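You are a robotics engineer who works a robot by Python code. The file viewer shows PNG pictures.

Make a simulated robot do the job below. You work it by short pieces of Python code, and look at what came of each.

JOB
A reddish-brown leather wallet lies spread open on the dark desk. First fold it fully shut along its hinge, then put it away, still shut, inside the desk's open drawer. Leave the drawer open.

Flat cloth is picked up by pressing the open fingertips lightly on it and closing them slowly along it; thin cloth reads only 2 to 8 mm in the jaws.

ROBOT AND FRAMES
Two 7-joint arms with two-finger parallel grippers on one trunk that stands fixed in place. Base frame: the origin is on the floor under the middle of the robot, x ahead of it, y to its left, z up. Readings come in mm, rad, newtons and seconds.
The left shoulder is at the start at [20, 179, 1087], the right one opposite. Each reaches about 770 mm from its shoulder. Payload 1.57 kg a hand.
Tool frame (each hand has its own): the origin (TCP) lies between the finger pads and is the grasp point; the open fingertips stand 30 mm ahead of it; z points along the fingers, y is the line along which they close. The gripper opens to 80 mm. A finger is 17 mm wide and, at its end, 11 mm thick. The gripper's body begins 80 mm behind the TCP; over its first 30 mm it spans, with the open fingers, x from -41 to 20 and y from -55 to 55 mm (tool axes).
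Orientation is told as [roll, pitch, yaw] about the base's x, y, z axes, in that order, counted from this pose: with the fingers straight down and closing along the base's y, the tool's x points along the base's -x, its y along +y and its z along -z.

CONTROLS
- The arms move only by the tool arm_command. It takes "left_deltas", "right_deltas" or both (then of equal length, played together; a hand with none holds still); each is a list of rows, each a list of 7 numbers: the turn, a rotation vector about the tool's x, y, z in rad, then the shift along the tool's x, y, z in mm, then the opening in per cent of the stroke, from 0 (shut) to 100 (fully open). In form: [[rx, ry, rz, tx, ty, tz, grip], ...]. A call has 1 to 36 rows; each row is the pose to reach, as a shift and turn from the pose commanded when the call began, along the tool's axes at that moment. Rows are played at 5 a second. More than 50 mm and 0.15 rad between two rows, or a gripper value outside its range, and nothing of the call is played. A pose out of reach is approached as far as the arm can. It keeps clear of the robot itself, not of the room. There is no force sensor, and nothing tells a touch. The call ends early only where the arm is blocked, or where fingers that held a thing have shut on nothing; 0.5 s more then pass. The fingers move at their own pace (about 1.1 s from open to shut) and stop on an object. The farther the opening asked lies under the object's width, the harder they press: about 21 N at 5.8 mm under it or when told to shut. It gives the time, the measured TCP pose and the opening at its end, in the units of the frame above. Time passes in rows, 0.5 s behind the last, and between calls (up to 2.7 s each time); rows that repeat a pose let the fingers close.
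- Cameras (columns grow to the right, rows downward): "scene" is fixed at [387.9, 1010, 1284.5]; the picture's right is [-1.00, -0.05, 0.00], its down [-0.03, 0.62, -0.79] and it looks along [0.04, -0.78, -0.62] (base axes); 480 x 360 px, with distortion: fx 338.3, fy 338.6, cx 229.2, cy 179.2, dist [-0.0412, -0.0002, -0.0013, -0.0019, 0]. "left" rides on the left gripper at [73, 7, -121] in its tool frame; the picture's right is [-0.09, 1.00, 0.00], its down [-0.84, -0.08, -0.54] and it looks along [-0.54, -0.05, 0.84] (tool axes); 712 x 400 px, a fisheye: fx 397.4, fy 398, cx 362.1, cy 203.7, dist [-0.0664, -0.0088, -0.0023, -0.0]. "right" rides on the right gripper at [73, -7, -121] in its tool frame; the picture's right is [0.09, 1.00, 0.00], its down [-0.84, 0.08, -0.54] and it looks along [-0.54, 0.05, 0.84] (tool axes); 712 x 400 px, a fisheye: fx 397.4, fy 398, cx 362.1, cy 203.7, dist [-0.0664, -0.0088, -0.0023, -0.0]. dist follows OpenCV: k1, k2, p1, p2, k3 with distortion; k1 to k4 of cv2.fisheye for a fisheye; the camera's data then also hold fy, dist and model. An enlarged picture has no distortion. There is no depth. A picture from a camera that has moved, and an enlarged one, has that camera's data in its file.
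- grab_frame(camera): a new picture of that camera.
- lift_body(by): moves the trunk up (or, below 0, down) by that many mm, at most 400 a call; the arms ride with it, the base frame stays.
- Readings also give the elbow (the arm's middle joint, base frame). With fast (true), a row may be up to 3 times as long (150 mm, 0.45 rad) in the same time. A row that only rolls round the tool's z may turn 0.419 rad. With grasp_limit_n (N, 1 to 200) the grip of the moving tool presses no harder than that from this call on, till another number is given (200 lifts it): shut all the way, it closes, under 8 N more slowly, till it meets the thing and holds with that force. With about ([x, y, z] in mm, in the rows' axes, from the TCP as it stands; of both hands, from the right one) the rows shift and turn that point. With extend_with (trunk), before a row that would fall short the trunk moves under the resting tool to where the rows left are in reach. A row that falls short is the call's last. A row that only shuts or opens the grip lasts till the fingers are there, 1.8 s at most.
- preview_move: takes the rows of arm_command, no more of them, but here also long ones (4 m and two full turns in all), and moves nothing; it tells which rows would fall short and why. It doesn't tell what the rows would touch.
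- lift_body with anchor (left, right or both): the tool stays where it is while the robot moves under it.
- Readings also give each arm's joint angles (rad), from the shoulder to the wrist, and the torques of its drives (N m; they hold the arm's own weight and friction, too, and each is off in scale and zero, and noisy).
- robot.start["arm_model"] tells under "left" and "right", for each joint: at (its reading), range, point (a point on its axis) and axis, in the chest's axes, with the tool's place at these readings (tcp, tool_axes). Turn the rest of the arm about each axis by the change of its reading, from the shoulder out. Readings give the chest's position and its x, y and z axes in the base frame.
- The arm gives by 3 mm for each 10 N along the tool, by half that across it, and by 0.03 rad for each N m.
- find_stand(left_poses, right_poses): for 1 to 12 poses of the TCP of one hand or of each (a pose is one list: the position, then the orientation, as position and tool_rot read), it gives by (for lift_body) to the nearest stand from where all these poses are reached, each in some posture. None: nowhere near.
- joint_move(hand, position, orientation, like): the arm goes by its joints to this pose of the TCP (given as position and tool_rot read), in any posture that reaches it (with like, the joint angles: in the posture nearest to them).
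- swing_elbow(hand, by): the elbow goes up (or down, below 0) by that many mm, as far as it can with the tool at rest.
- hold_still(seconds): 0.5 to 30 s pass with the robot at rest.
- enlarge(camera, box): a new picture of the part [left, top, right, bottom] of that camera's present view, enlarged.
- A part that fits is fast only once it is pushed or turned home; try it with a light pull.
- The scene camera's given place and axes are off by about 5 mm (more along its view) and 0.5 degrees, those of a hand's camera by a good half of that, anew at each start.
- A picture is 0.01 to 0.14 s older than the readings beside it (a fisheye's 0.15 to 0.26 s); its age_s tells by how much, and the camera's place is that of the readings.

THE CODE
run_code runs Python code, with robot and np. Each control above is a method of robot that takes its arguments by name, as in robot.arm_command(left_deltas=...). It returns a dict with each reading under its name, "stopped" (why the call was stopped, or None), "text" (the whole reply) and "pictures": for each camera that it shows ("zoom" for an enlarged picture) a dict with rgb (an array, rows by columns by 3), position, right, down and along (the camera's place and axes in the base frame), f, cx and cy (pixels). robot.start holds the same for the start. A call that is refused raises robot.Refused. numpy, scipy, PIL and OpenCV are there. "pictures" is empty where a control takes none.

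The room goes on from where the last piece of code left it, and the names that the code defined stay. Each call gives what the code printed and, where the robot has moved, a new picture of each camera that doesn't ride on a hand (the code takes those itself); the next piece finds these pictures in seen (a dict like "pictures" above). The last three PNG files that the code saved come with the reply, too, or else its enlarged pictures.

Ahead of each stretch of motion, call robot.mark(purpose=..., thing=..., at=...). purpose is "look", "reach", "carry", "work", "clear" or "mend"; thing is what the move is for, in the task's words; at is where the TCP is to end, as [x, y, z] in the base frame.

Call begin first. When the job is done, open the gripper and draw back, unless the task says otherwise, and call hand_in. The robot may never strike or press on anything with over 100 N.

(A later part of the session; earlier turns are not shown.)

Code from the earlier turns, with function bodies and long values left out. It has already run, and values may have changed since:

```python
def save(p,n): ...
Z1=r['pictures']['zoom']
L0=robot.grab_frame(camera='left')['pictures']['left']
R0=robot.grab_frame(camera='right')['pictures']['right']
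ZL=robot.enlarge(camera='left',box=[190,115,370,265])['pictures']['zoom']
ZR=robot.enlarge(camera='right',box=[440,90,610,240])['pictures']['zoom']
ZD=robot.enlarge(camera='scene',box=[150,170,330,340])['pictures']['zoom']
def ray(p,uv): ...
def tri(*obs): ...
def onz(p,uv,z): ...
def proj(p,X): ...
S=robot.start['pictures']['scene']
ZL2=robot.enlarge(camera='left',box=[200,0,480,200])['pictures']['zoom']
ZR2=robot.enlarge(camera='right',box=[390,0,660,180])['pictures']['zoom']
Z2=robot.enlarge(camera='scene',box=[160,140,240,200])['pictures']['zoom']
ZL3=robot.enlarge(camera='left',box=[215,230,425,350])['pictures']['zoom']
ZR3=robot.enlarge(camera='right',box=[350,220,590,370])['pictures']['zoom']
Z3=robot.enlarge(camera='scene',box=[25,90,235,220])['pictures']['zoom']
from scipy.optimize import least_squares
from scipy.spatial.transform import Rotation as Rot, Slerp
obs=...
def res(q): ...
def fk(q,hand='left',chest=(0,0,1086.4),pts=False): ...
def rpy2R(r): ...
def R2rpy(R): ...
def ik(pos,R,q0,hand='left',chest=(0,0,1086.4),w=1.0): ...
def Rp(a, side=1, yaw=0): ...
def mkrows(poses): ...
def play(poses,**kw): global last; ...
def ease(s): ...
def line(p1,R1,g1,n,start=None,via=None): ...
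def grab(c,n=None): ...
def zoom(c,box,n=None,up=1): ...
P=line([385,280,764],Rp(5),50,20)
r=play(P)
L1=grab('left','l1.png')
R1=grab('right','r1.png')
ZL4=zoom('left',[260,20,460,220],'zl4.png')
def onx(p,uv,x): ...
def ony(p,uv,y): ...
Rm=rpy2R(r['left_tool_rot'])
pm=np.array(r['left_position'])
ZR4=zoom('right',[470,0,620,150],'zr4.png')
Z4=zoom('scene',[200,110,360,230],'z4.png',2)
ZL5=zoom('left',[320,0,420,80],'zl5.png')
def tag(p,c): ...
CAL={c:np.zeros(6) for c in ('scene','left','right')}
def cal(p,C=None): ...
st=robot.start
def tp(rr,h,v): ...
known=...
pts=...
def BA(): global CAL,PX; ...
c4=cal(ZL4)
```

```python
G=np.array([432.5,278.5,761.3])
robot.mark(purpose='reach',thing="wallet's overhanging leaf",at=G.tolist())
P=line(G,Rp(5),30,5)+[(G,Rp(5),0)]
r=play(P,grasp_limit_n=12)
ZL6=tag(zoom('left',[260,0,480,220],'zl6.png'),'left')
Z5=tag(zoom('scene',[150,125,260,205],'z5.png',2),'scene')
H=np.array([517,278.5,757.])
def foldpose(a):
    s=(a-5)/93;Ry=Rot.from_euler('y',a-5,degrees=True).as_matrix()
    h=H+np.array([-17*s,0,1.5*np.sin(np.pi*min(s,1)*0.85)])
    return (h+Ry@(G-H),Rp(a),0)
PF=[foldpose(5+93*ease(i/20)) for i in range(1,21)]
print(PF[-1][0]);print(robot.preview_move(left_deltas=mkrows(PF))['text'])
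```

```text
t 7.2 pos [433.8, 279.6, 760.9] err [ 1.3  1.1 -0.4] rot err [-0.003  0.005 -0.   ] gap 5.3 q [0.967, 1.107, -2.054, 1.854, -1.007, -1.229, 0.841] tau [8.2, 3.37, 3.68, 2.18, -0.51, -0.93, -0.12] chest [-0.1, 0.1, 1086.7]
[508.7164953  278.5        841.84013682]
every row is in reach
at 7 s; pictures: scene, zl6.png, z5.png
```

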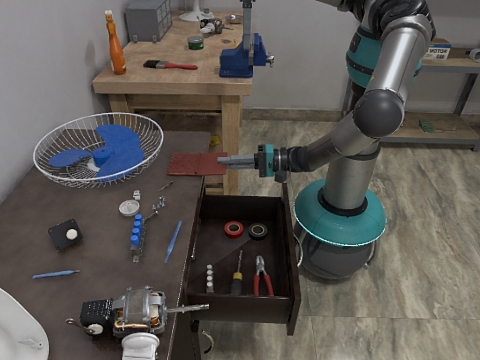

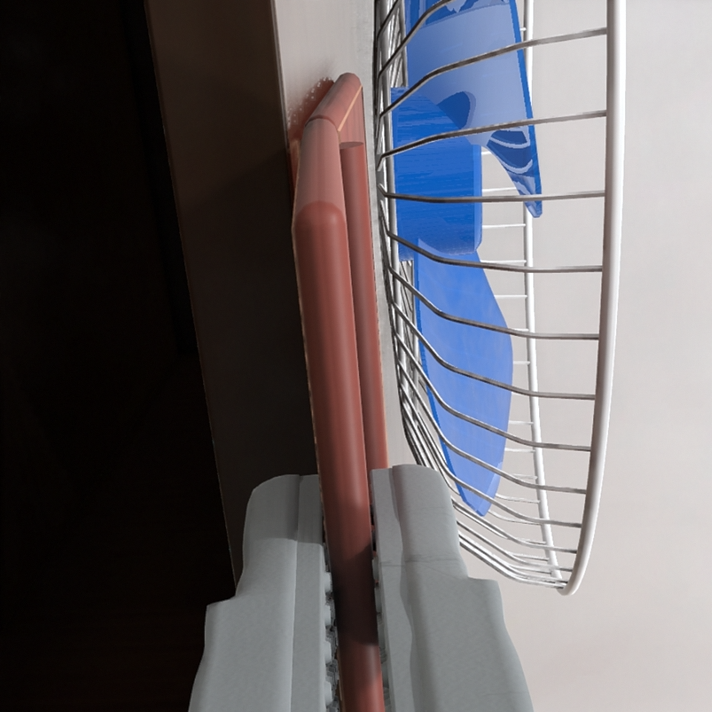

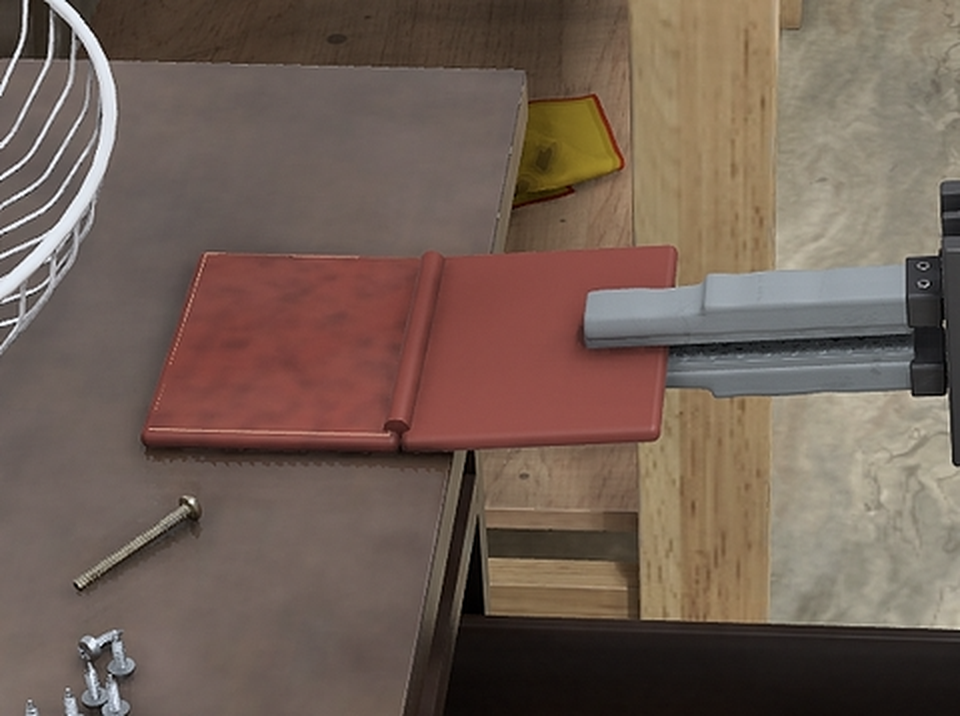

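```python
robot.mark(purpose='work',thing="wallet (fold along its hinge)",at=PF[-1][0].round().tolist())
r=play(PF)
L2=tag(grab('left','l2.png'),'left')
Z6=tag(zoom('scene',[140,110,250,192],'z6.png',2),'scene')
ZR6=tag(zoom('right',[440,100,620,260],'zr6.png'),'right')
```

```text
t 11.6 pos [506.6, 278.9, 842.0] err [-2.1  0.4  0.2] rot err [ 0.002 -0.008 -0.001] gap 5.6 q [1.677, 0.607, -1.979, 0.932, 1.887, -1.477, -1.302] tau [17.64, -1.42, 3.8, -1.89, 0.01, 0.06, -0.07] chest [-0.2, 0.2, 1086.3]
at 12 s; pictures: scene, l2.png, z6.png, zr6.png
```

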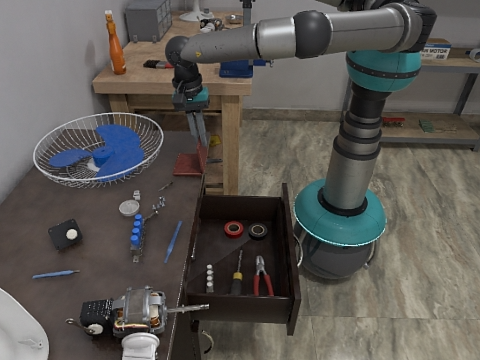

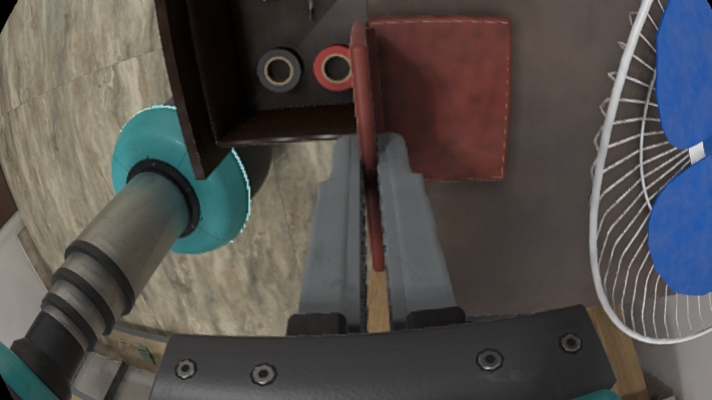

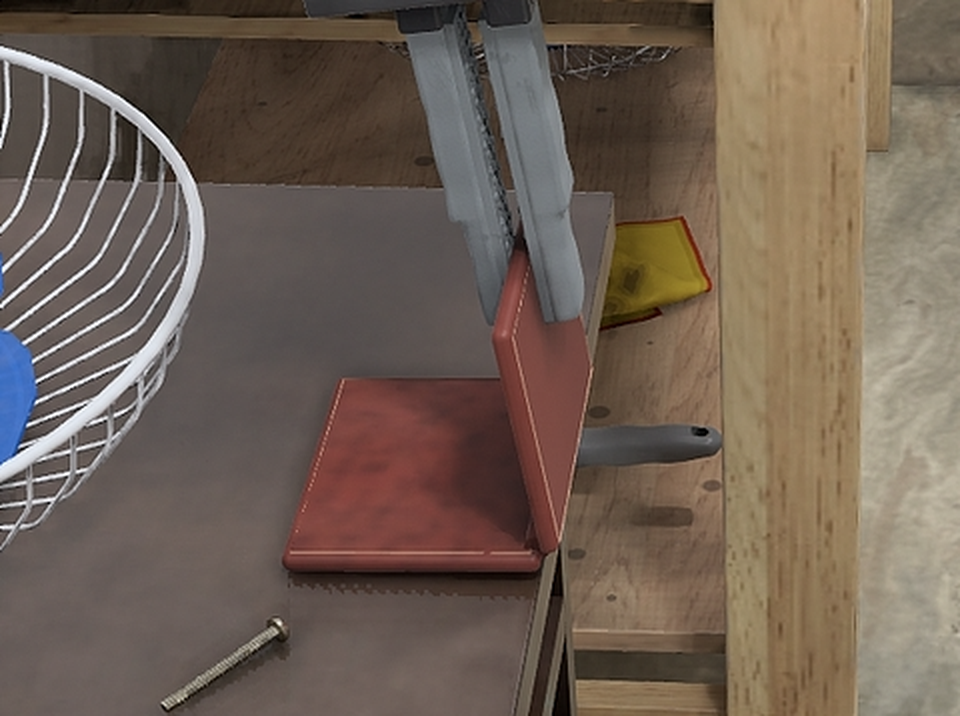

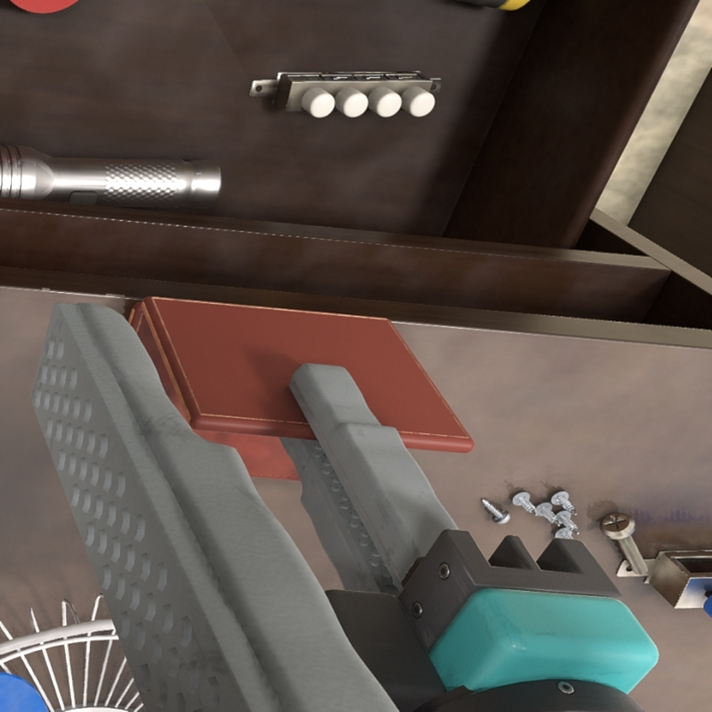

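```python
c6=cal(Z6)
print('far+y',tri((c6,(287/2,560/2)),(cal(L2),(509,18))),onz(c6,(285/2,560/2),754.7),'hinge side',onz(c6,(541/2,562/2),754.7))
print('far-y',onz(c6,(341/2,379/2),757),onz(cal(L2),(506,181),756),onz(cal(L2),(511,17),756))
print('flap top +y',tri((c6,(502/2,336/2)),(cal(ZR6),(470,447))),'flap low +y',tri((c6,(555/2,545/2)),(cal(ZR6),(388,320))))
obs=[(cal(p),uv) for p,uv in obs]; s=least_squares(res,[760,290,820,150]); print('rim',s.x.round(1))
print(onz(cal(L2),(606,150),s.x[2]),onz(cal(L2),(597,200),s.x[2]),onz(cal(L2),(618,100),s.x[2]))
print('outer tip',tp(r,'left',[0,-3,30]))
```

```text
far+y (array([574.1, 331.7, 758.2]), [0.4, 0.4]) [576.4 327.1 754.7] hinge side [500.6 324.4 754.7]
far-y [575.5 234.1 757. ] [576.3 233.2 756. ] [575.3 332.1 756. ]
flap top +y (array([506.8, 327.6, 835.8]), [0.1, 0.1]) flap low +y (array([495.2, 327.8, 763.6]), [0.4, 0.4])
rim [773.3 277.6 815.2 162.8]
[609.6 283.7 815.2] [610.4 257.4 815.2] [612.1 307.6 815.2]
outer tip [499.67766355 278.96702057 812.65589043]
at 12 s; pictures: none, as the robot has not moved
```

```python
h=np.array([500.3,279,757.])
def pushpose(phi,a,gap,rr):
    f=np.radians(phi);u=np.array([-np.cos(f),0,np.sin(f)]);n=np.array([np.sin(f),0,np.cos(f)]);R=Rp(a)
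    F=h+rr*u-(6.3+9.5*max(0,np.sin(np.radians(phi-a-90))))*n
    return (F+gap/2*R[:,1]-30*R[:,2],R,gap/0.8)
P=[pushpose(*v) for v in [(98,98,10,55),(99,97,16,55),(101,95,23,55),(105,92,29,54),(110,89,32,53),(116,86,32,52),(122,83,32,51),(128,80,32,50),(134,77,32,49),(139,75,32,48)]]
for p in P: print(p[0].round(1),p[2])
robot.mark(purpose='work',thing="wallet (fold along its hinge)",at=P[-1][0].round().tolist())
r=play(P)
L3=tag(grab('left','l3.png'),'left')
Z7=tag(zoom('scene',[140,110,250,192],'z7.png',2),'scene')
```

```text
[510.8 279.  841.4] 12.5
[514.3 279.  841.1] 20.0
[518.7 279.  841.1] 28.75
[523.7 279.  840.3] 36.25
[528.  279.  839.2] 40.0
[531.3 279.  837.5] 40.0
[534.2 279.  835.3] 40.0
[536.7 279.  832.6] 40.0
[538.6 279.  829.5] 40.0
[540.1 279.  826.4] 40.0
t 14.0 pos [540.4, 279.1, 826.3] err [ 0.3  0.1 -0.1] rot err [ 0.     0.004 -0.   ] gap 31.8 q [1.714, 0.787, -2.026, 1.297, 1.641, -1.03, -1.063] tau [14.93, -1.17, 4.99, -1.53, -0.02, 0.49, -0.08] chest [0.4, -0.9, 1088.3]
at 14 s; pictures: scene, l3.png, z7.png
```

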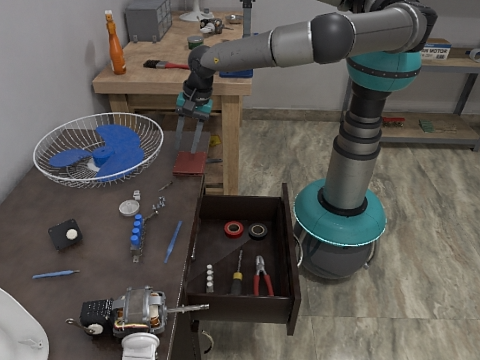

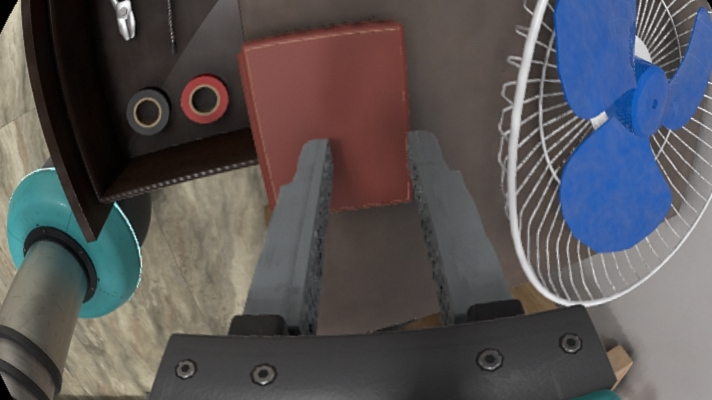

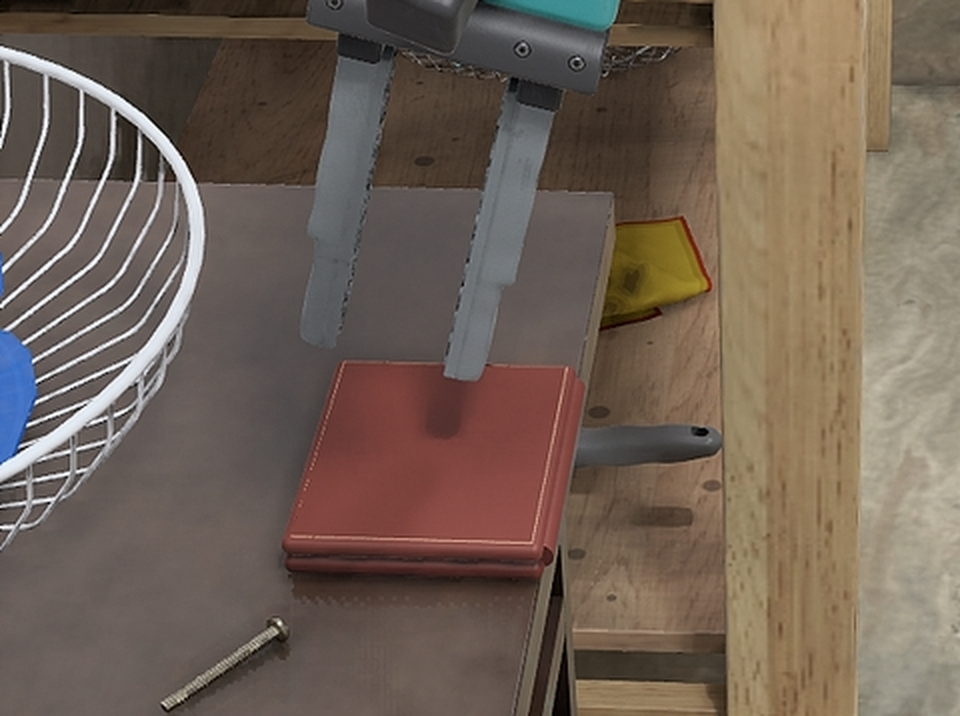

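```python
ZL8=tag(zoom('left',[220,5,440,225],'zl8.png'),'left')
Z8=tag(zoom('scene',[160,140,220,185],'z8.png',2),'scene')
ZR8=tag(zoom('right',[460,140,570,240],'zr8.png'),'right')
```

```text
at 14 s; pictures: zl8.png, z8.png, zr8.png
```

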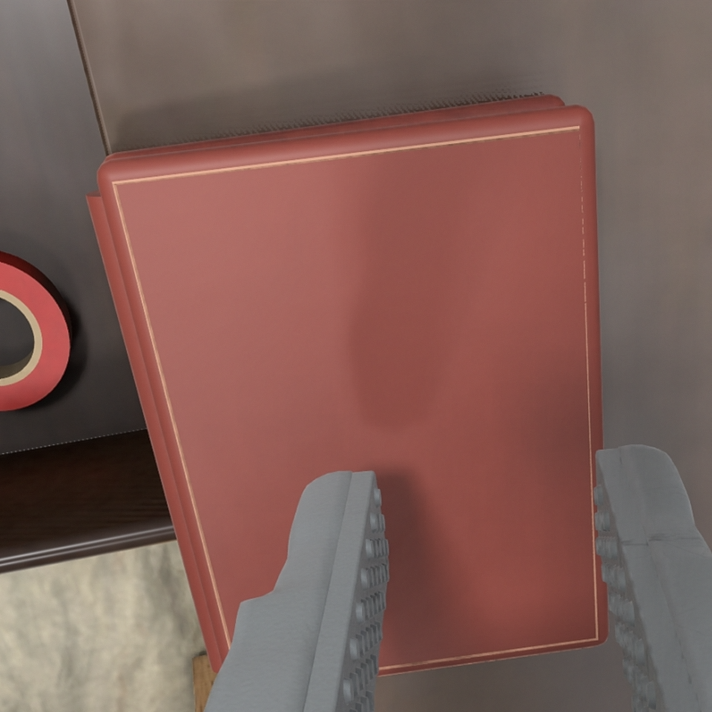

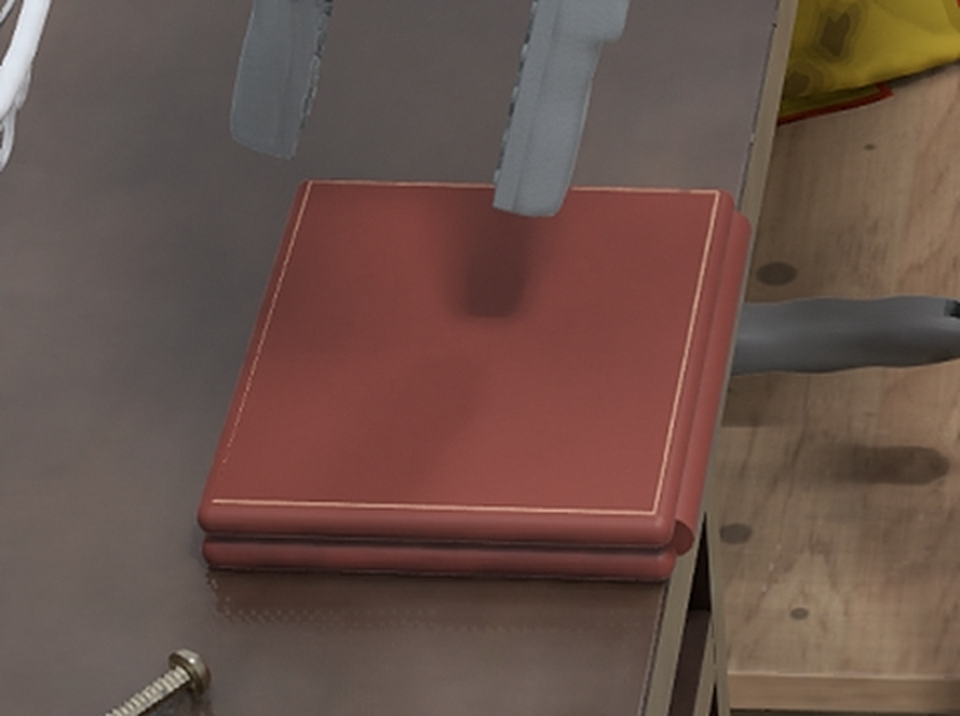

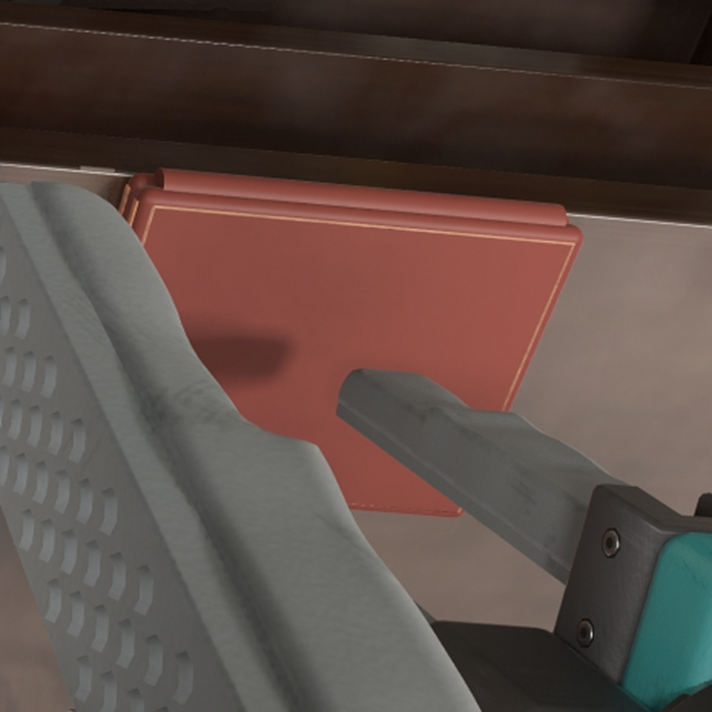

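```python
a8,s8,b8=cal(ZL8),cal(Z8),cal(ZR8)
print('st hinge+y',tri((a8,(113,183)),(s8,(655/2,513/2)),(b8,(575,243))))
print('st far+y',tri((a8,(580,127)),(s8,(212/2,501/2)),(b8,(458,513))))
print('st far-y',tri((a8,(598,639)),(s8,(310/2,181/2))))
print('st hinge-y',tri((s8,(718/2,192/2)),(b8,(154,207))))
print('far edge',[onz(a8,uv,761) for uv in [(595,130),(601,400),(608,635)]])
print('hinge-side edge',[onz(a8,uv,761) for uv in [(97,180),(160,410),(225,650)]])
print('cyl edge',[onz(a8,uv,757.5) for uv in [(86,198),(146,430),(214,675)]])
print('y edges',[onz(a8,uv,761) for uv in [(340,132),(490,661)]])
print('desk edge',[onz(a8,uv,750) for uv in [(74,0),(108,150)]],[onz(b8,uv,750) for uv in [(50,167),(650,219)]])
qL=np.array(r['left_joint angles'])
for a in (60,70,75,80,85):
    R=Rp(a);q,e=ik(np.array([594,280,755])-30*R[:,2],R,qL);print(a,q.round(2),round(e,1))
```

```text
st hinge+y (array([503. , 326.8, 763.1]), [0.9, 0.7, 0.3])
st far+y (array([575.3, 326.2, 763.4]), [2.1, 1.3, 0.8])
st far-y (array([577.9, 224. , 757.4]), [1.6, 1.6])
st hinge-y (array([502.7, 233.3, 763.1]), [0.1, 0.1])
far edge [array([580.8, 324.3, 761. ]), array([580.5, 278.3, 761. ]), array([580.6, 226.4, 761. ])]
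hinge-side edge [array([501.7, 327.3, 761. ]), array([502.2, 291.1, 761. ]), array([502.9, 242.8, 761. ])]
cyl edge [array([499.2, 324.5, 757.5]), array([498.9, 286.9, 757.5]), array([499.4, 235.7, 757.5])]
y edges [array([539.1, 329.2, 761. ]), array([554.5, 226.7, 761. ])]
desk edge [array([504.3, 350.1, 750. ]), array([503.9, 329.8, 750. ])] [array([501.5, 213.3, 750. ]), array([501.4, 349.8, 750. ])]
60 [ 1.58  0.78 -2.04  1.29  1.34 -0.68 -0.86] 0.0
70 [ 1.57  0.67 -2.    1.05  1.64 -0.87 -1.15] 0.0
75 [ 1.54  0.59 -1.96  0.88  1.74 -0.99 -1.28] 0.0
80 [ 1.49  0.47 -1.91  0.63  1.81 -1.13 -1.43] 0.0
85 [ 1.43  0.27 -1.86  0.2   1.87 -1.28 -1.65] 5.6
at 14 s; pictures: none, as the robot has not moved
```

```python
def tip(x,z,a,g,y=279.5,yaw=0):
    R=Rp(a,1,yaw);return (np.array([x,y,z])-30*R[:,2],R,g)
P=[tip(553,795,74,28),tip(561,791,73,14),tip(570,786,71.5,0),tip(579,781,70,0),tip(588,776,69,0),tip(594,770,68,0),tip(597,763,68,0),tip(598,758,68,0)]
robot.mark(purpose='reach',thing="shut wallet's far edge",at=P[-1][0].round().tolist())
r=play(P)
ZL9=tag(zoom('left',[160,0,520,300],'zl9.png'),'left')
Z9=tag(zoom('scene',[150,130,220,183],'z9.png',2),'scene')
```

```text
t 15.9 pos [587.6, 281.2, 786.8] err [0.8 1.7 1. ] rot err [ 0.001  0.001 -0.   ] gap 0.0 q [1.574, 0.67, -2.023, 1.066, 1.623, -0.831, -1.124] tau [16.1, -1.27, 4.49, -2.36, -0.01, 0.63, -0.15] chest [0.3, -0.8, 1088.6]
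at 16 s; pictures: scene, zl9.png, z9.png
```

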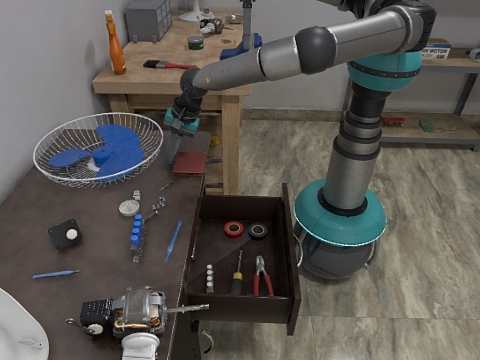

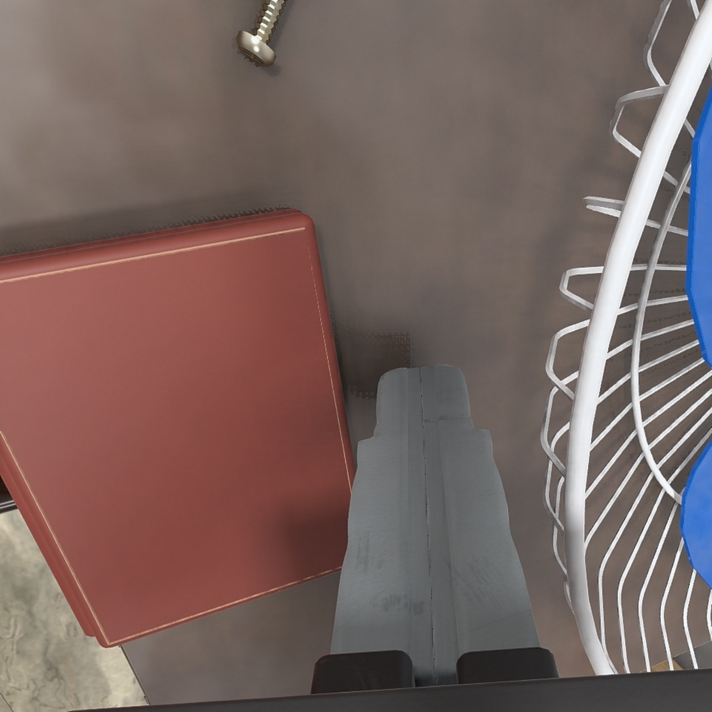

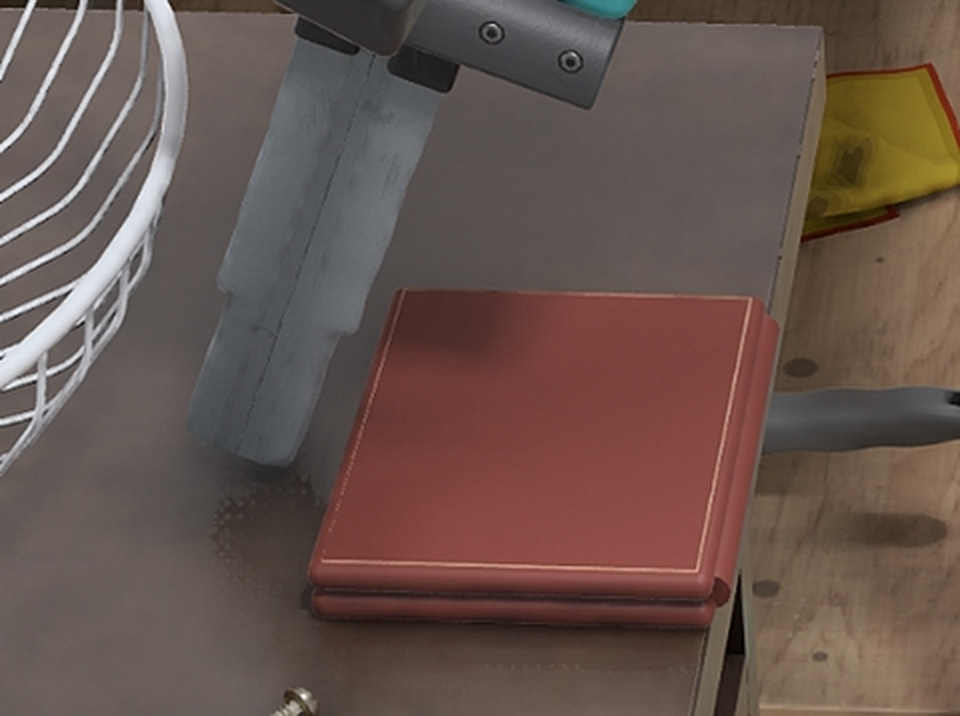

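```python
e=tip(566,757,68,0,y=279)
robot.mark(purpose='work',thing="shut wallet (slide its spine over the desk edge)",at=e[0].round().tolist())
r=play(line(*e,8))
ZL10=tag(zoom('left',[130,40,440,300],'zl10.png'),'left')
Z10=tag(zoom('scene',[160,135,230,188],'z10.png',2),'scene')
ZR10=tag(zoom('right',[460,125,570,225],'zr10.png'),'right')
```

```text
t 17.9 pos [554.5, 279.4, 785.6] err [-0.3  0.4  0.8] rot err [ 0.005 -0.002 -0.   ] gap 0.0 q [1.628, 0.785, -2.066, 1.311, 1.496, -0.819, -0.956] tau [15.22, -0.98, 4.39, -1.49, -0.06, 0.36, -0.09] chest [0.3, -0.8, 1088.6]
at 18 s; pictures: scene, zl10.png, z10.png, zr10.png
```

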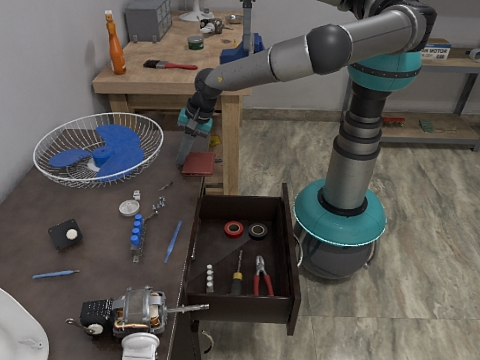

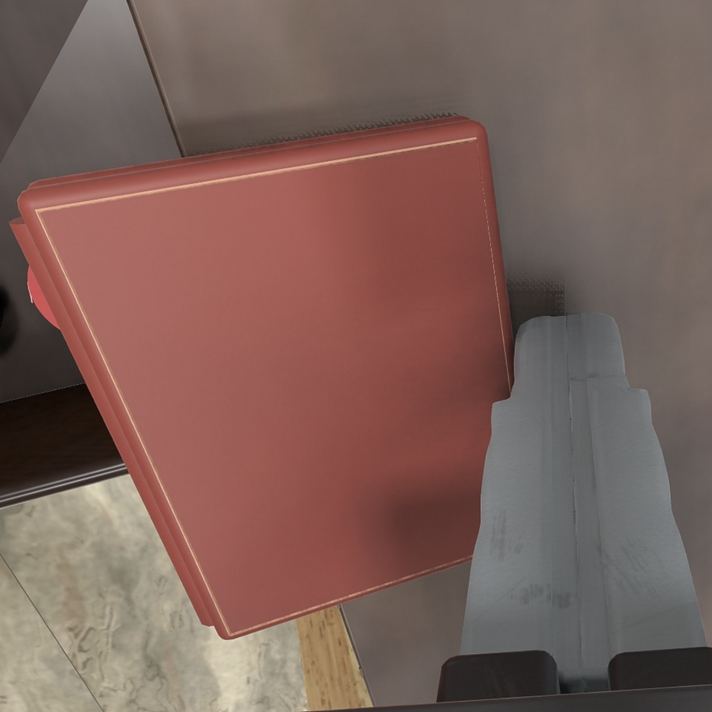

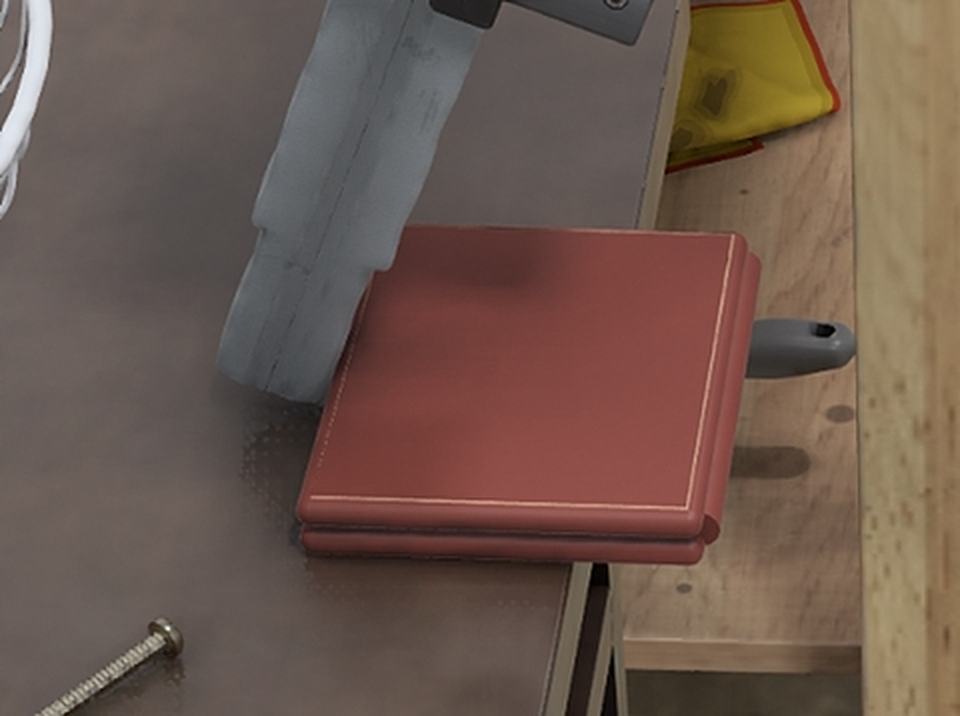

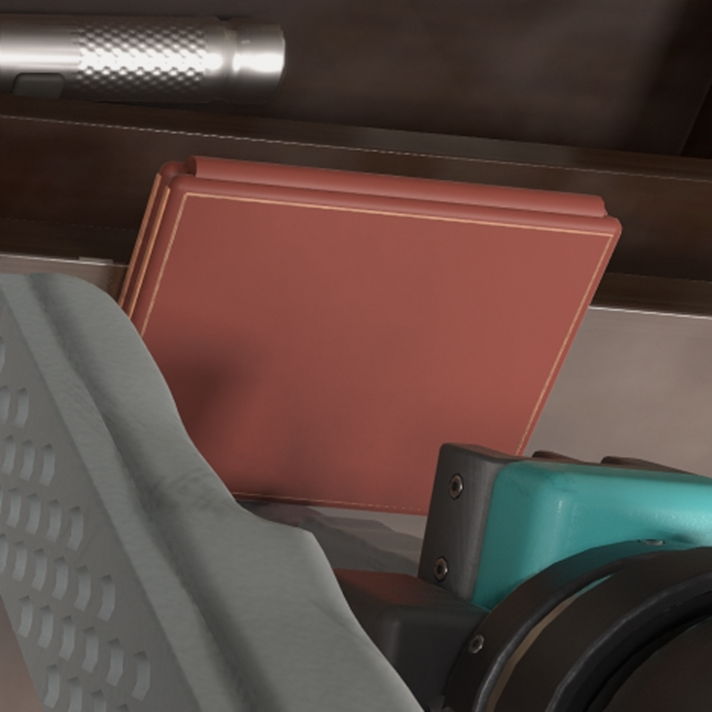

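```python
a8,s8,b8=cal(ZL10),cal(Z10),cal(ZR10)
print('st hinge+y',tri((a8,(36,210)),(s8,(687/2,508/2)),(b8,(612,235))))
print('st hinge-y',tri((a8,(230,635)),(s8,(733/2,235/2)),(b8,(186,194))))
print('st far+y',tri((a8,(477,138)),(s8,(310/2,496/2))))
print('hinge-side edge',[onz(a8,uv,761) for uv in [(19,208),(216,630)]],'cyl',[onz(a8,uv,757.5) for uv in [(9,223),(201,622)]],'far',[onz(a8,uv,761) for uv in [(487,138),(513,340)]])
print('desk edge',[onz(a8,uv,750) for uv in [(132,0),(186,154),(341,605),(373,710)]])
from scipy.interpolate import CubicSpline,PchipInterpolator
def spl(keys,n):
    k=np.array(keys,float);f=PchipInterpolator(k[:,0],k[:,1:]);return [f(t) for t in np.linspace(k[0,0],k[-1,0],n+1)[1:]]
K=spl([(0,566,757,68,0),(1,568,765,67,0),(2,567,778,64,0),(3,558,790,59,0),(5,525,800,46,10),(7,490,799,32,24),(9,466,787,18,38),(11,459,768,6,45),(12,460,760,2,45),(13,464,757,0,45)],13)
P=[tip(*k) for k in K]
def rectdist(p,lo,hi): return np.linalg.norm(np.maximum(0,np.maximum(np.array(lo)-p,p-np.array(hi))))
for p,R,g in P:
    ps=[p+R@np.array([0,sg*(g*.4+t),zz]) for sg in (1,-1) for t in (0,11) for zz in (30,20,10,0)]+[p+R@np.array([0,-(g*.4+16),zz]) for zz in (-5,-30)]
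    print(p.round(),round(g),round(min(rectdist(q[[0,2]],(474,750),(556,764)) for q in ps),1))
print(robot.preview_move(left_deltas=mkrows(P))['text'])
q=np.array(r['left_joint angles'])
for ps in P[::3]+[tip(497,757,0,0),tip(430,765,5,0),tip(400,700,25,0,300),tip(410,620,42,0,315),tip(440,550,46,0,322),tip(476,496,45,0,322),tip(461,487,52,0,322)]:
    q,e=ik(ps[0],ps[1],q);J=fk(q,pts=True)[2];print(q.round(2),round(e,1),'elbow',J[3].round(),'wrist',J[5].round())
```

```text
st hinge+y (array([478.5, 328.1, 763.3]), [1.1, 0.5, 0.9])
st hinge-y (array([477.8, 234.7, 762.7]), [1.4, 0.8, 0.8])
st far+y (array([549.1, 328.8, 764.6]), [0.5, 0.5])
hinge-side edge [array([475.6, 329.5, 761. ]), array([474.5, 237.3, 761. ])] cyl [array([472.4, 327. , 757.5]), array([471.6, 237.9, 757.5])] far [array([551.5, 327.9, 761. ]), array([551.2, 287.4, 761. ])]
desk edge [array([500.3, 354.7, 750. ]), array([500.4, 331.7, 750. ]), array([500.2, 223.1, 750. ]), array([499.1, 182.4, 750. ])]
[556. 280. 793.] 0 1.9
[554. 280. 805.] 0 9.2
[543. 280. 816.] 0 20.3
[525. 280. 821.] 4 25.3
[504. 280. 822.] 10 25.6
[484. 280. 819.] 17 22.0
[465. 280. 815.] 24 17.5
[449. 280. 807.] 32 12.3
[437. 280. 796.] 38 15.3
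[432. 280. 784.] 43 16.3
[429. 280. 771.] 45 16.9
[430. 280. 761.] 45 16.7
[434. 280. 757.] 45 14.9
every row is in reach
[ 1.64  0.8  -2.06  1.33  1.48 -0.82 -0.94] 0.0 elbow [ 242.  370. 1089.] wrist [474. 279. 986.]
[ 1.63  1.05 -1.99  1.75  0.94 -0.77 -0.53] 0.0 elbow [ 188.  419. 1085.] wrist [398. 279. 988.]
[ 1.33  1.29 -1.91  2.11 -0.02 -0.8   0.1 ] 0.0 elbow [ 120.  452. 1052.] wrist [287. 279. 926.]
[ 1.03  1.22 -1.99  2.02 -0.86 -1.09  0.68] 0.0 elbow [ 120.  444. 1012.] wrist [226. 279. 826.]
[ 0.89  1.06 -2.01  1.76 -1.1  -1.3   0.89] 0.0 elbow [141. 420. 972.] wrist [224. 279. 757.]
[ 0.92  1.01 -1.98  1.67 -1.06 -1.23  0.92] 0.0 elbow [155. 411. 970.] wrist [257. 279. 757.]
[ 0.9   1.18 -2.04  1.96 -1.06 -1.28  0.8 ] 0.0 elbow [118. 438. 992.] wrist [191. 279. 786.]
[ 0.95  1.27 -2.08  2.01 -0.82 -1.    0.71] 0.0 elbow [ 102.  450. 1011.] wrist [183. 300. 801.]
[ 1.05  1.15 -2.13  1.78 -0.48 -0.71  0.61] 0.0 elbow [ 135.  435. 1002.] wrist [232. 315. 781.]
[ 0.93  0.93 -2.08  1.4  -0.5  -0.54  0.75] 0.0 elbow [168. 398. 960.] wrist [273. 322. 723.]
[ 0.76  0.68 -1.96  0.91 -0.79 -0.37  1.06] 0.0 elbow [180. 343. 904.] wrist [306. 322. 666.]
[ 0.87  0.68 -2.13  0.95 -0.55 -0.3   0.96] 0.0 elbow [195. 343. 918.] wrist [313. 322. 676.]
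at 18 s; pictures: scene
```

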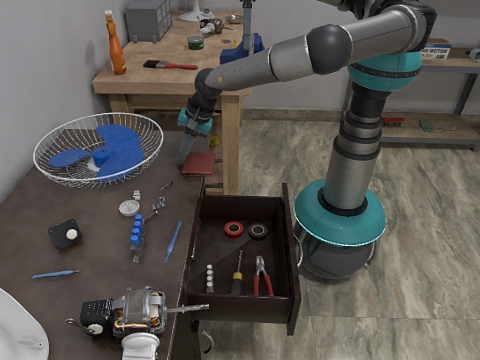

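```python
P=[tip(*k,y=279+2*(i+1)/len(K)) for i,k in enumerate(K)]
rw=np.array(mkrows(P));print(np.linalg.norm(np.diff(rw[:,:3],axis=0),axis=1).max())
robot.mark(purpose='reach',thing="shut wallet's overhanging spine",at=[466,281,757])
r=play(P)
ZL11=tag(zoom('left',[250,0,480,230],'zl11.png'),'left')
Z11=tag(zoom('scene',[170,130,260,198],'z11.png',2),'scene')
```

```text
0.12452252932498009
t 20.9 pos [433.9, 282.7, 757.1] err [-0.1  1.7  0.1] rot err [ 0.002 -0.    -0.   ] gap 36.8 q [0.929, 1.051, -2.063, 1.765, -1.082, -1.319, 0.904] tau [8.48, 3.76, 3.49, 2.22, -0.36, -0.89, -0.17] chest [-0.4, -0.7, 1085.3]
at 21 s; pictures: scene, zl11.png, z11.png
```

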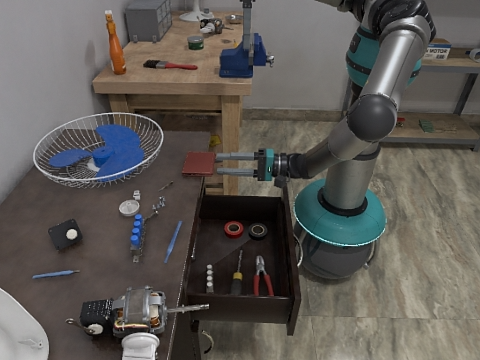

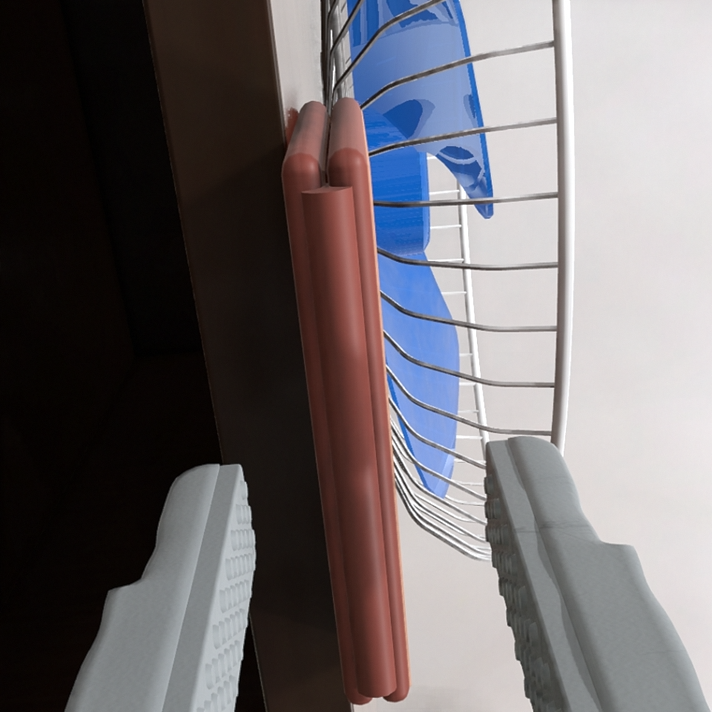

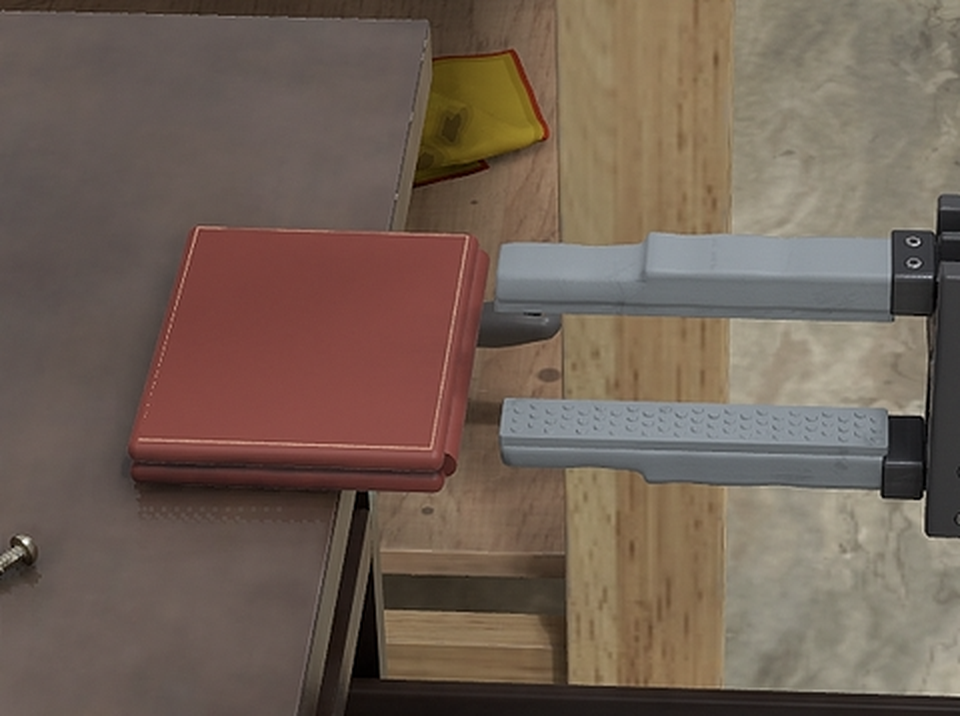

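```python
c=cal(ZL11);print('wallet bottom/top',onx(c,(316,480),478),onx(c,(392,470),478))
c=cal(Z11);print('lower tip',onz(c,(502/2,415/2),738.7),'desk edge',onz(c,(337/2,492/2),750))
e=tip(496.5,757.2,0,34,y=280.5)
robot.mark(purpose='reach',thing="shut wallet's overhanging spine",at=e[0].round().tolist())
r=play(line(*e,4)+[(e[0],e[1],0)],grasp_limit_n=200)
ZL12=tag(zoom('left',[250,0,480,260],'zl12.png'),'left')
Z12=tag(zoom('scene',[170,130,260,198],'z12.png',2),'scene');r_grasp=r
```

```text
wallet bottom/top [478.  279.5 748.6] [478.  280.1 761.8]
lower tip [465.6 279.4 738.7] desk edge [501.7 328.3 750. ]
t 22.8 pos [466.4, 279.2, 756.9] err [-0.1 -1.3 -0.3] rot err [ 0.002  0.002 -0.   ] gap 12.1 q [0.953, 1.004, -2.023, 1.679, -1.045, -1.248, 0.92] tau [9.69, 2.97, 3.78, 1.76, -0.52, -1.16, -0.11] chest [-0.4, -0.7, 1085.2]
at 23 s; pictures: scene, zl12.png, z12.png
```

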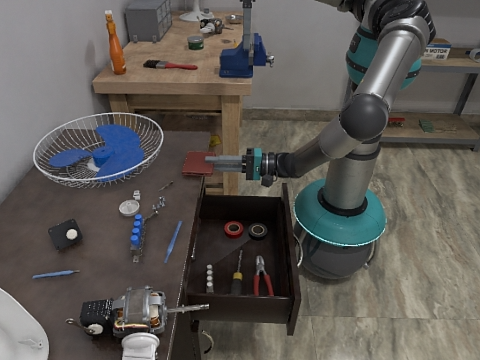

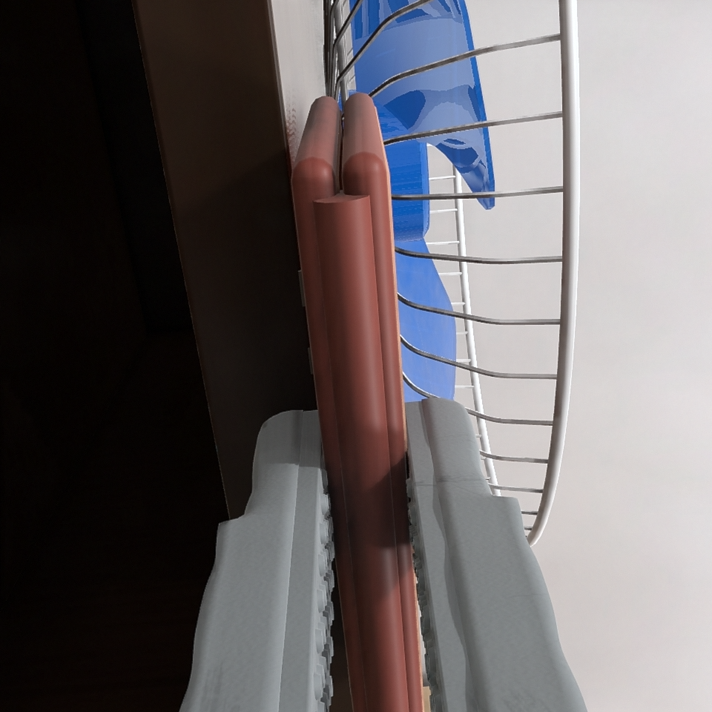

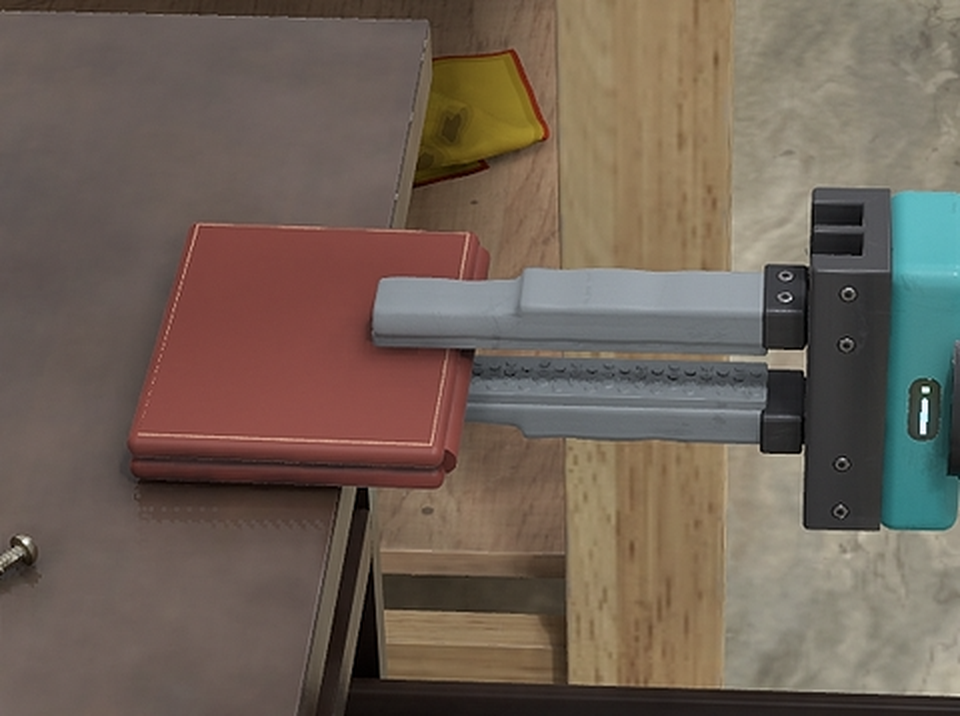

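```python
K=spl([(0,496.5,757.2,0,0,280.5),(1,495,763,0,0,280.5),(2,486,769,0,0,281),(4,452,772,2,0,283),(6,426,762,7,0,288),(8,422,727,17,0,295),(10,426,682,28,0,303),(12,433,632,38,0,311),(14,441,582,44,0,317),(16,454,541,46,0,320),(18,465,518,45,0,320.5)],18)
P=[tip(*k) for k in K]
def clear(P):
    for p,R,g in P:
        w=[p+R@np.array([0,yy,87]) for yy in (-7,7)]
        body=[p+R@np.array([0,-55,zz]) for zz in (-80,-100,-120)]+[p+R@np.array([0,-40,zz]) for zz in range(-130,-260,-10)]
        print(p.round(),'wallet-desk',round(min(rectdist(q[[0,2]],(502,575),(900,750)) for q in w)),'low',round(min(q[2] for q in w)),'body-front',round(min(rectdist(q[[0,2]],(248,400),(270,600)) for q in body)))
clear(P)
pv=robot.preview_move(left_deltas=mkrows(P));print(pv['text'])
if 'every row is in reach' in pv['text']:
    robot.mark(purpose='carry',thing="shut wallet into the open drawer",at=P[-1][0].round().tolist())
    r=play(P)
    L13=tag(grab('left','l13.png'),'left')
    Z13=tag(zoom('scene',[170,165,330,285],'z13.png',2),'scene')
    ZR13=tag(zoom('right',[410,0,570,140],'zr13.png'),'right')
```

```text
[465. 280. 763.] wallet-desk 6 low 756 body-front 123
[456. 281. 769.] wallet-desk 12 low 762 body-front 129
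[440. 282. 771.] wallet-desk 14 low 764 body-front 128
[422. 283. 773.] wallet-desk 13 low 763 body-front 126
[406. 285. 771.] wallet-desk 12 low 758 body-front 125
[396. 288. 766.] wallet-desk 20 low 748 body-front 125
[394. 291. 753.] wallet-desk 22 low 729 body-front 120
[393. 295. 736.] wallet-desk 23 low 704 body-front 111
[396. 299. 717.] wallet-desk 23 low 677 body-front 102
[400. 303. 696.] wallet-desk 22 low 649 body-front 91
[404. 307. 674.] wallet-desk 21 low 620 body-front 81
[409. 311. 650.] wallet-desk 20 low 591 body-front 71
[414. 314. 626.] wallet-desk 18 low 563 body-front 61
[419. 317. 603.] wallet-desk 31 low 537 body-front 51
[426. 319. 581.] wallet-desk 52 low 514 body-front 43
[433. 320. 563.] wallet-desk 70 low 495 body-front 42
[439. 320. 549.] wallet-desk 83 low 482 body-front 46
[444. 320. 539.] wallet-desk 92 low 473 body-front 40
every row is in reach
t 26.9 pos [442.9, 321.3, 538.3] err [-0.9  0.8 -0.9] rot err [-0.002 -0.001  0.002] gap 12.1 q [0.852, 0.782, -2.047, 1.122, -0.641, -0.457, 0.935] tau [10.52, 2.96, 3.21, -0.96, -0.17, -0.73, -0.09] chest [-0.3, 0.6, 1085.9]
at 27 s; pictures: scene, l13.png, z13.png, zr13.png
```

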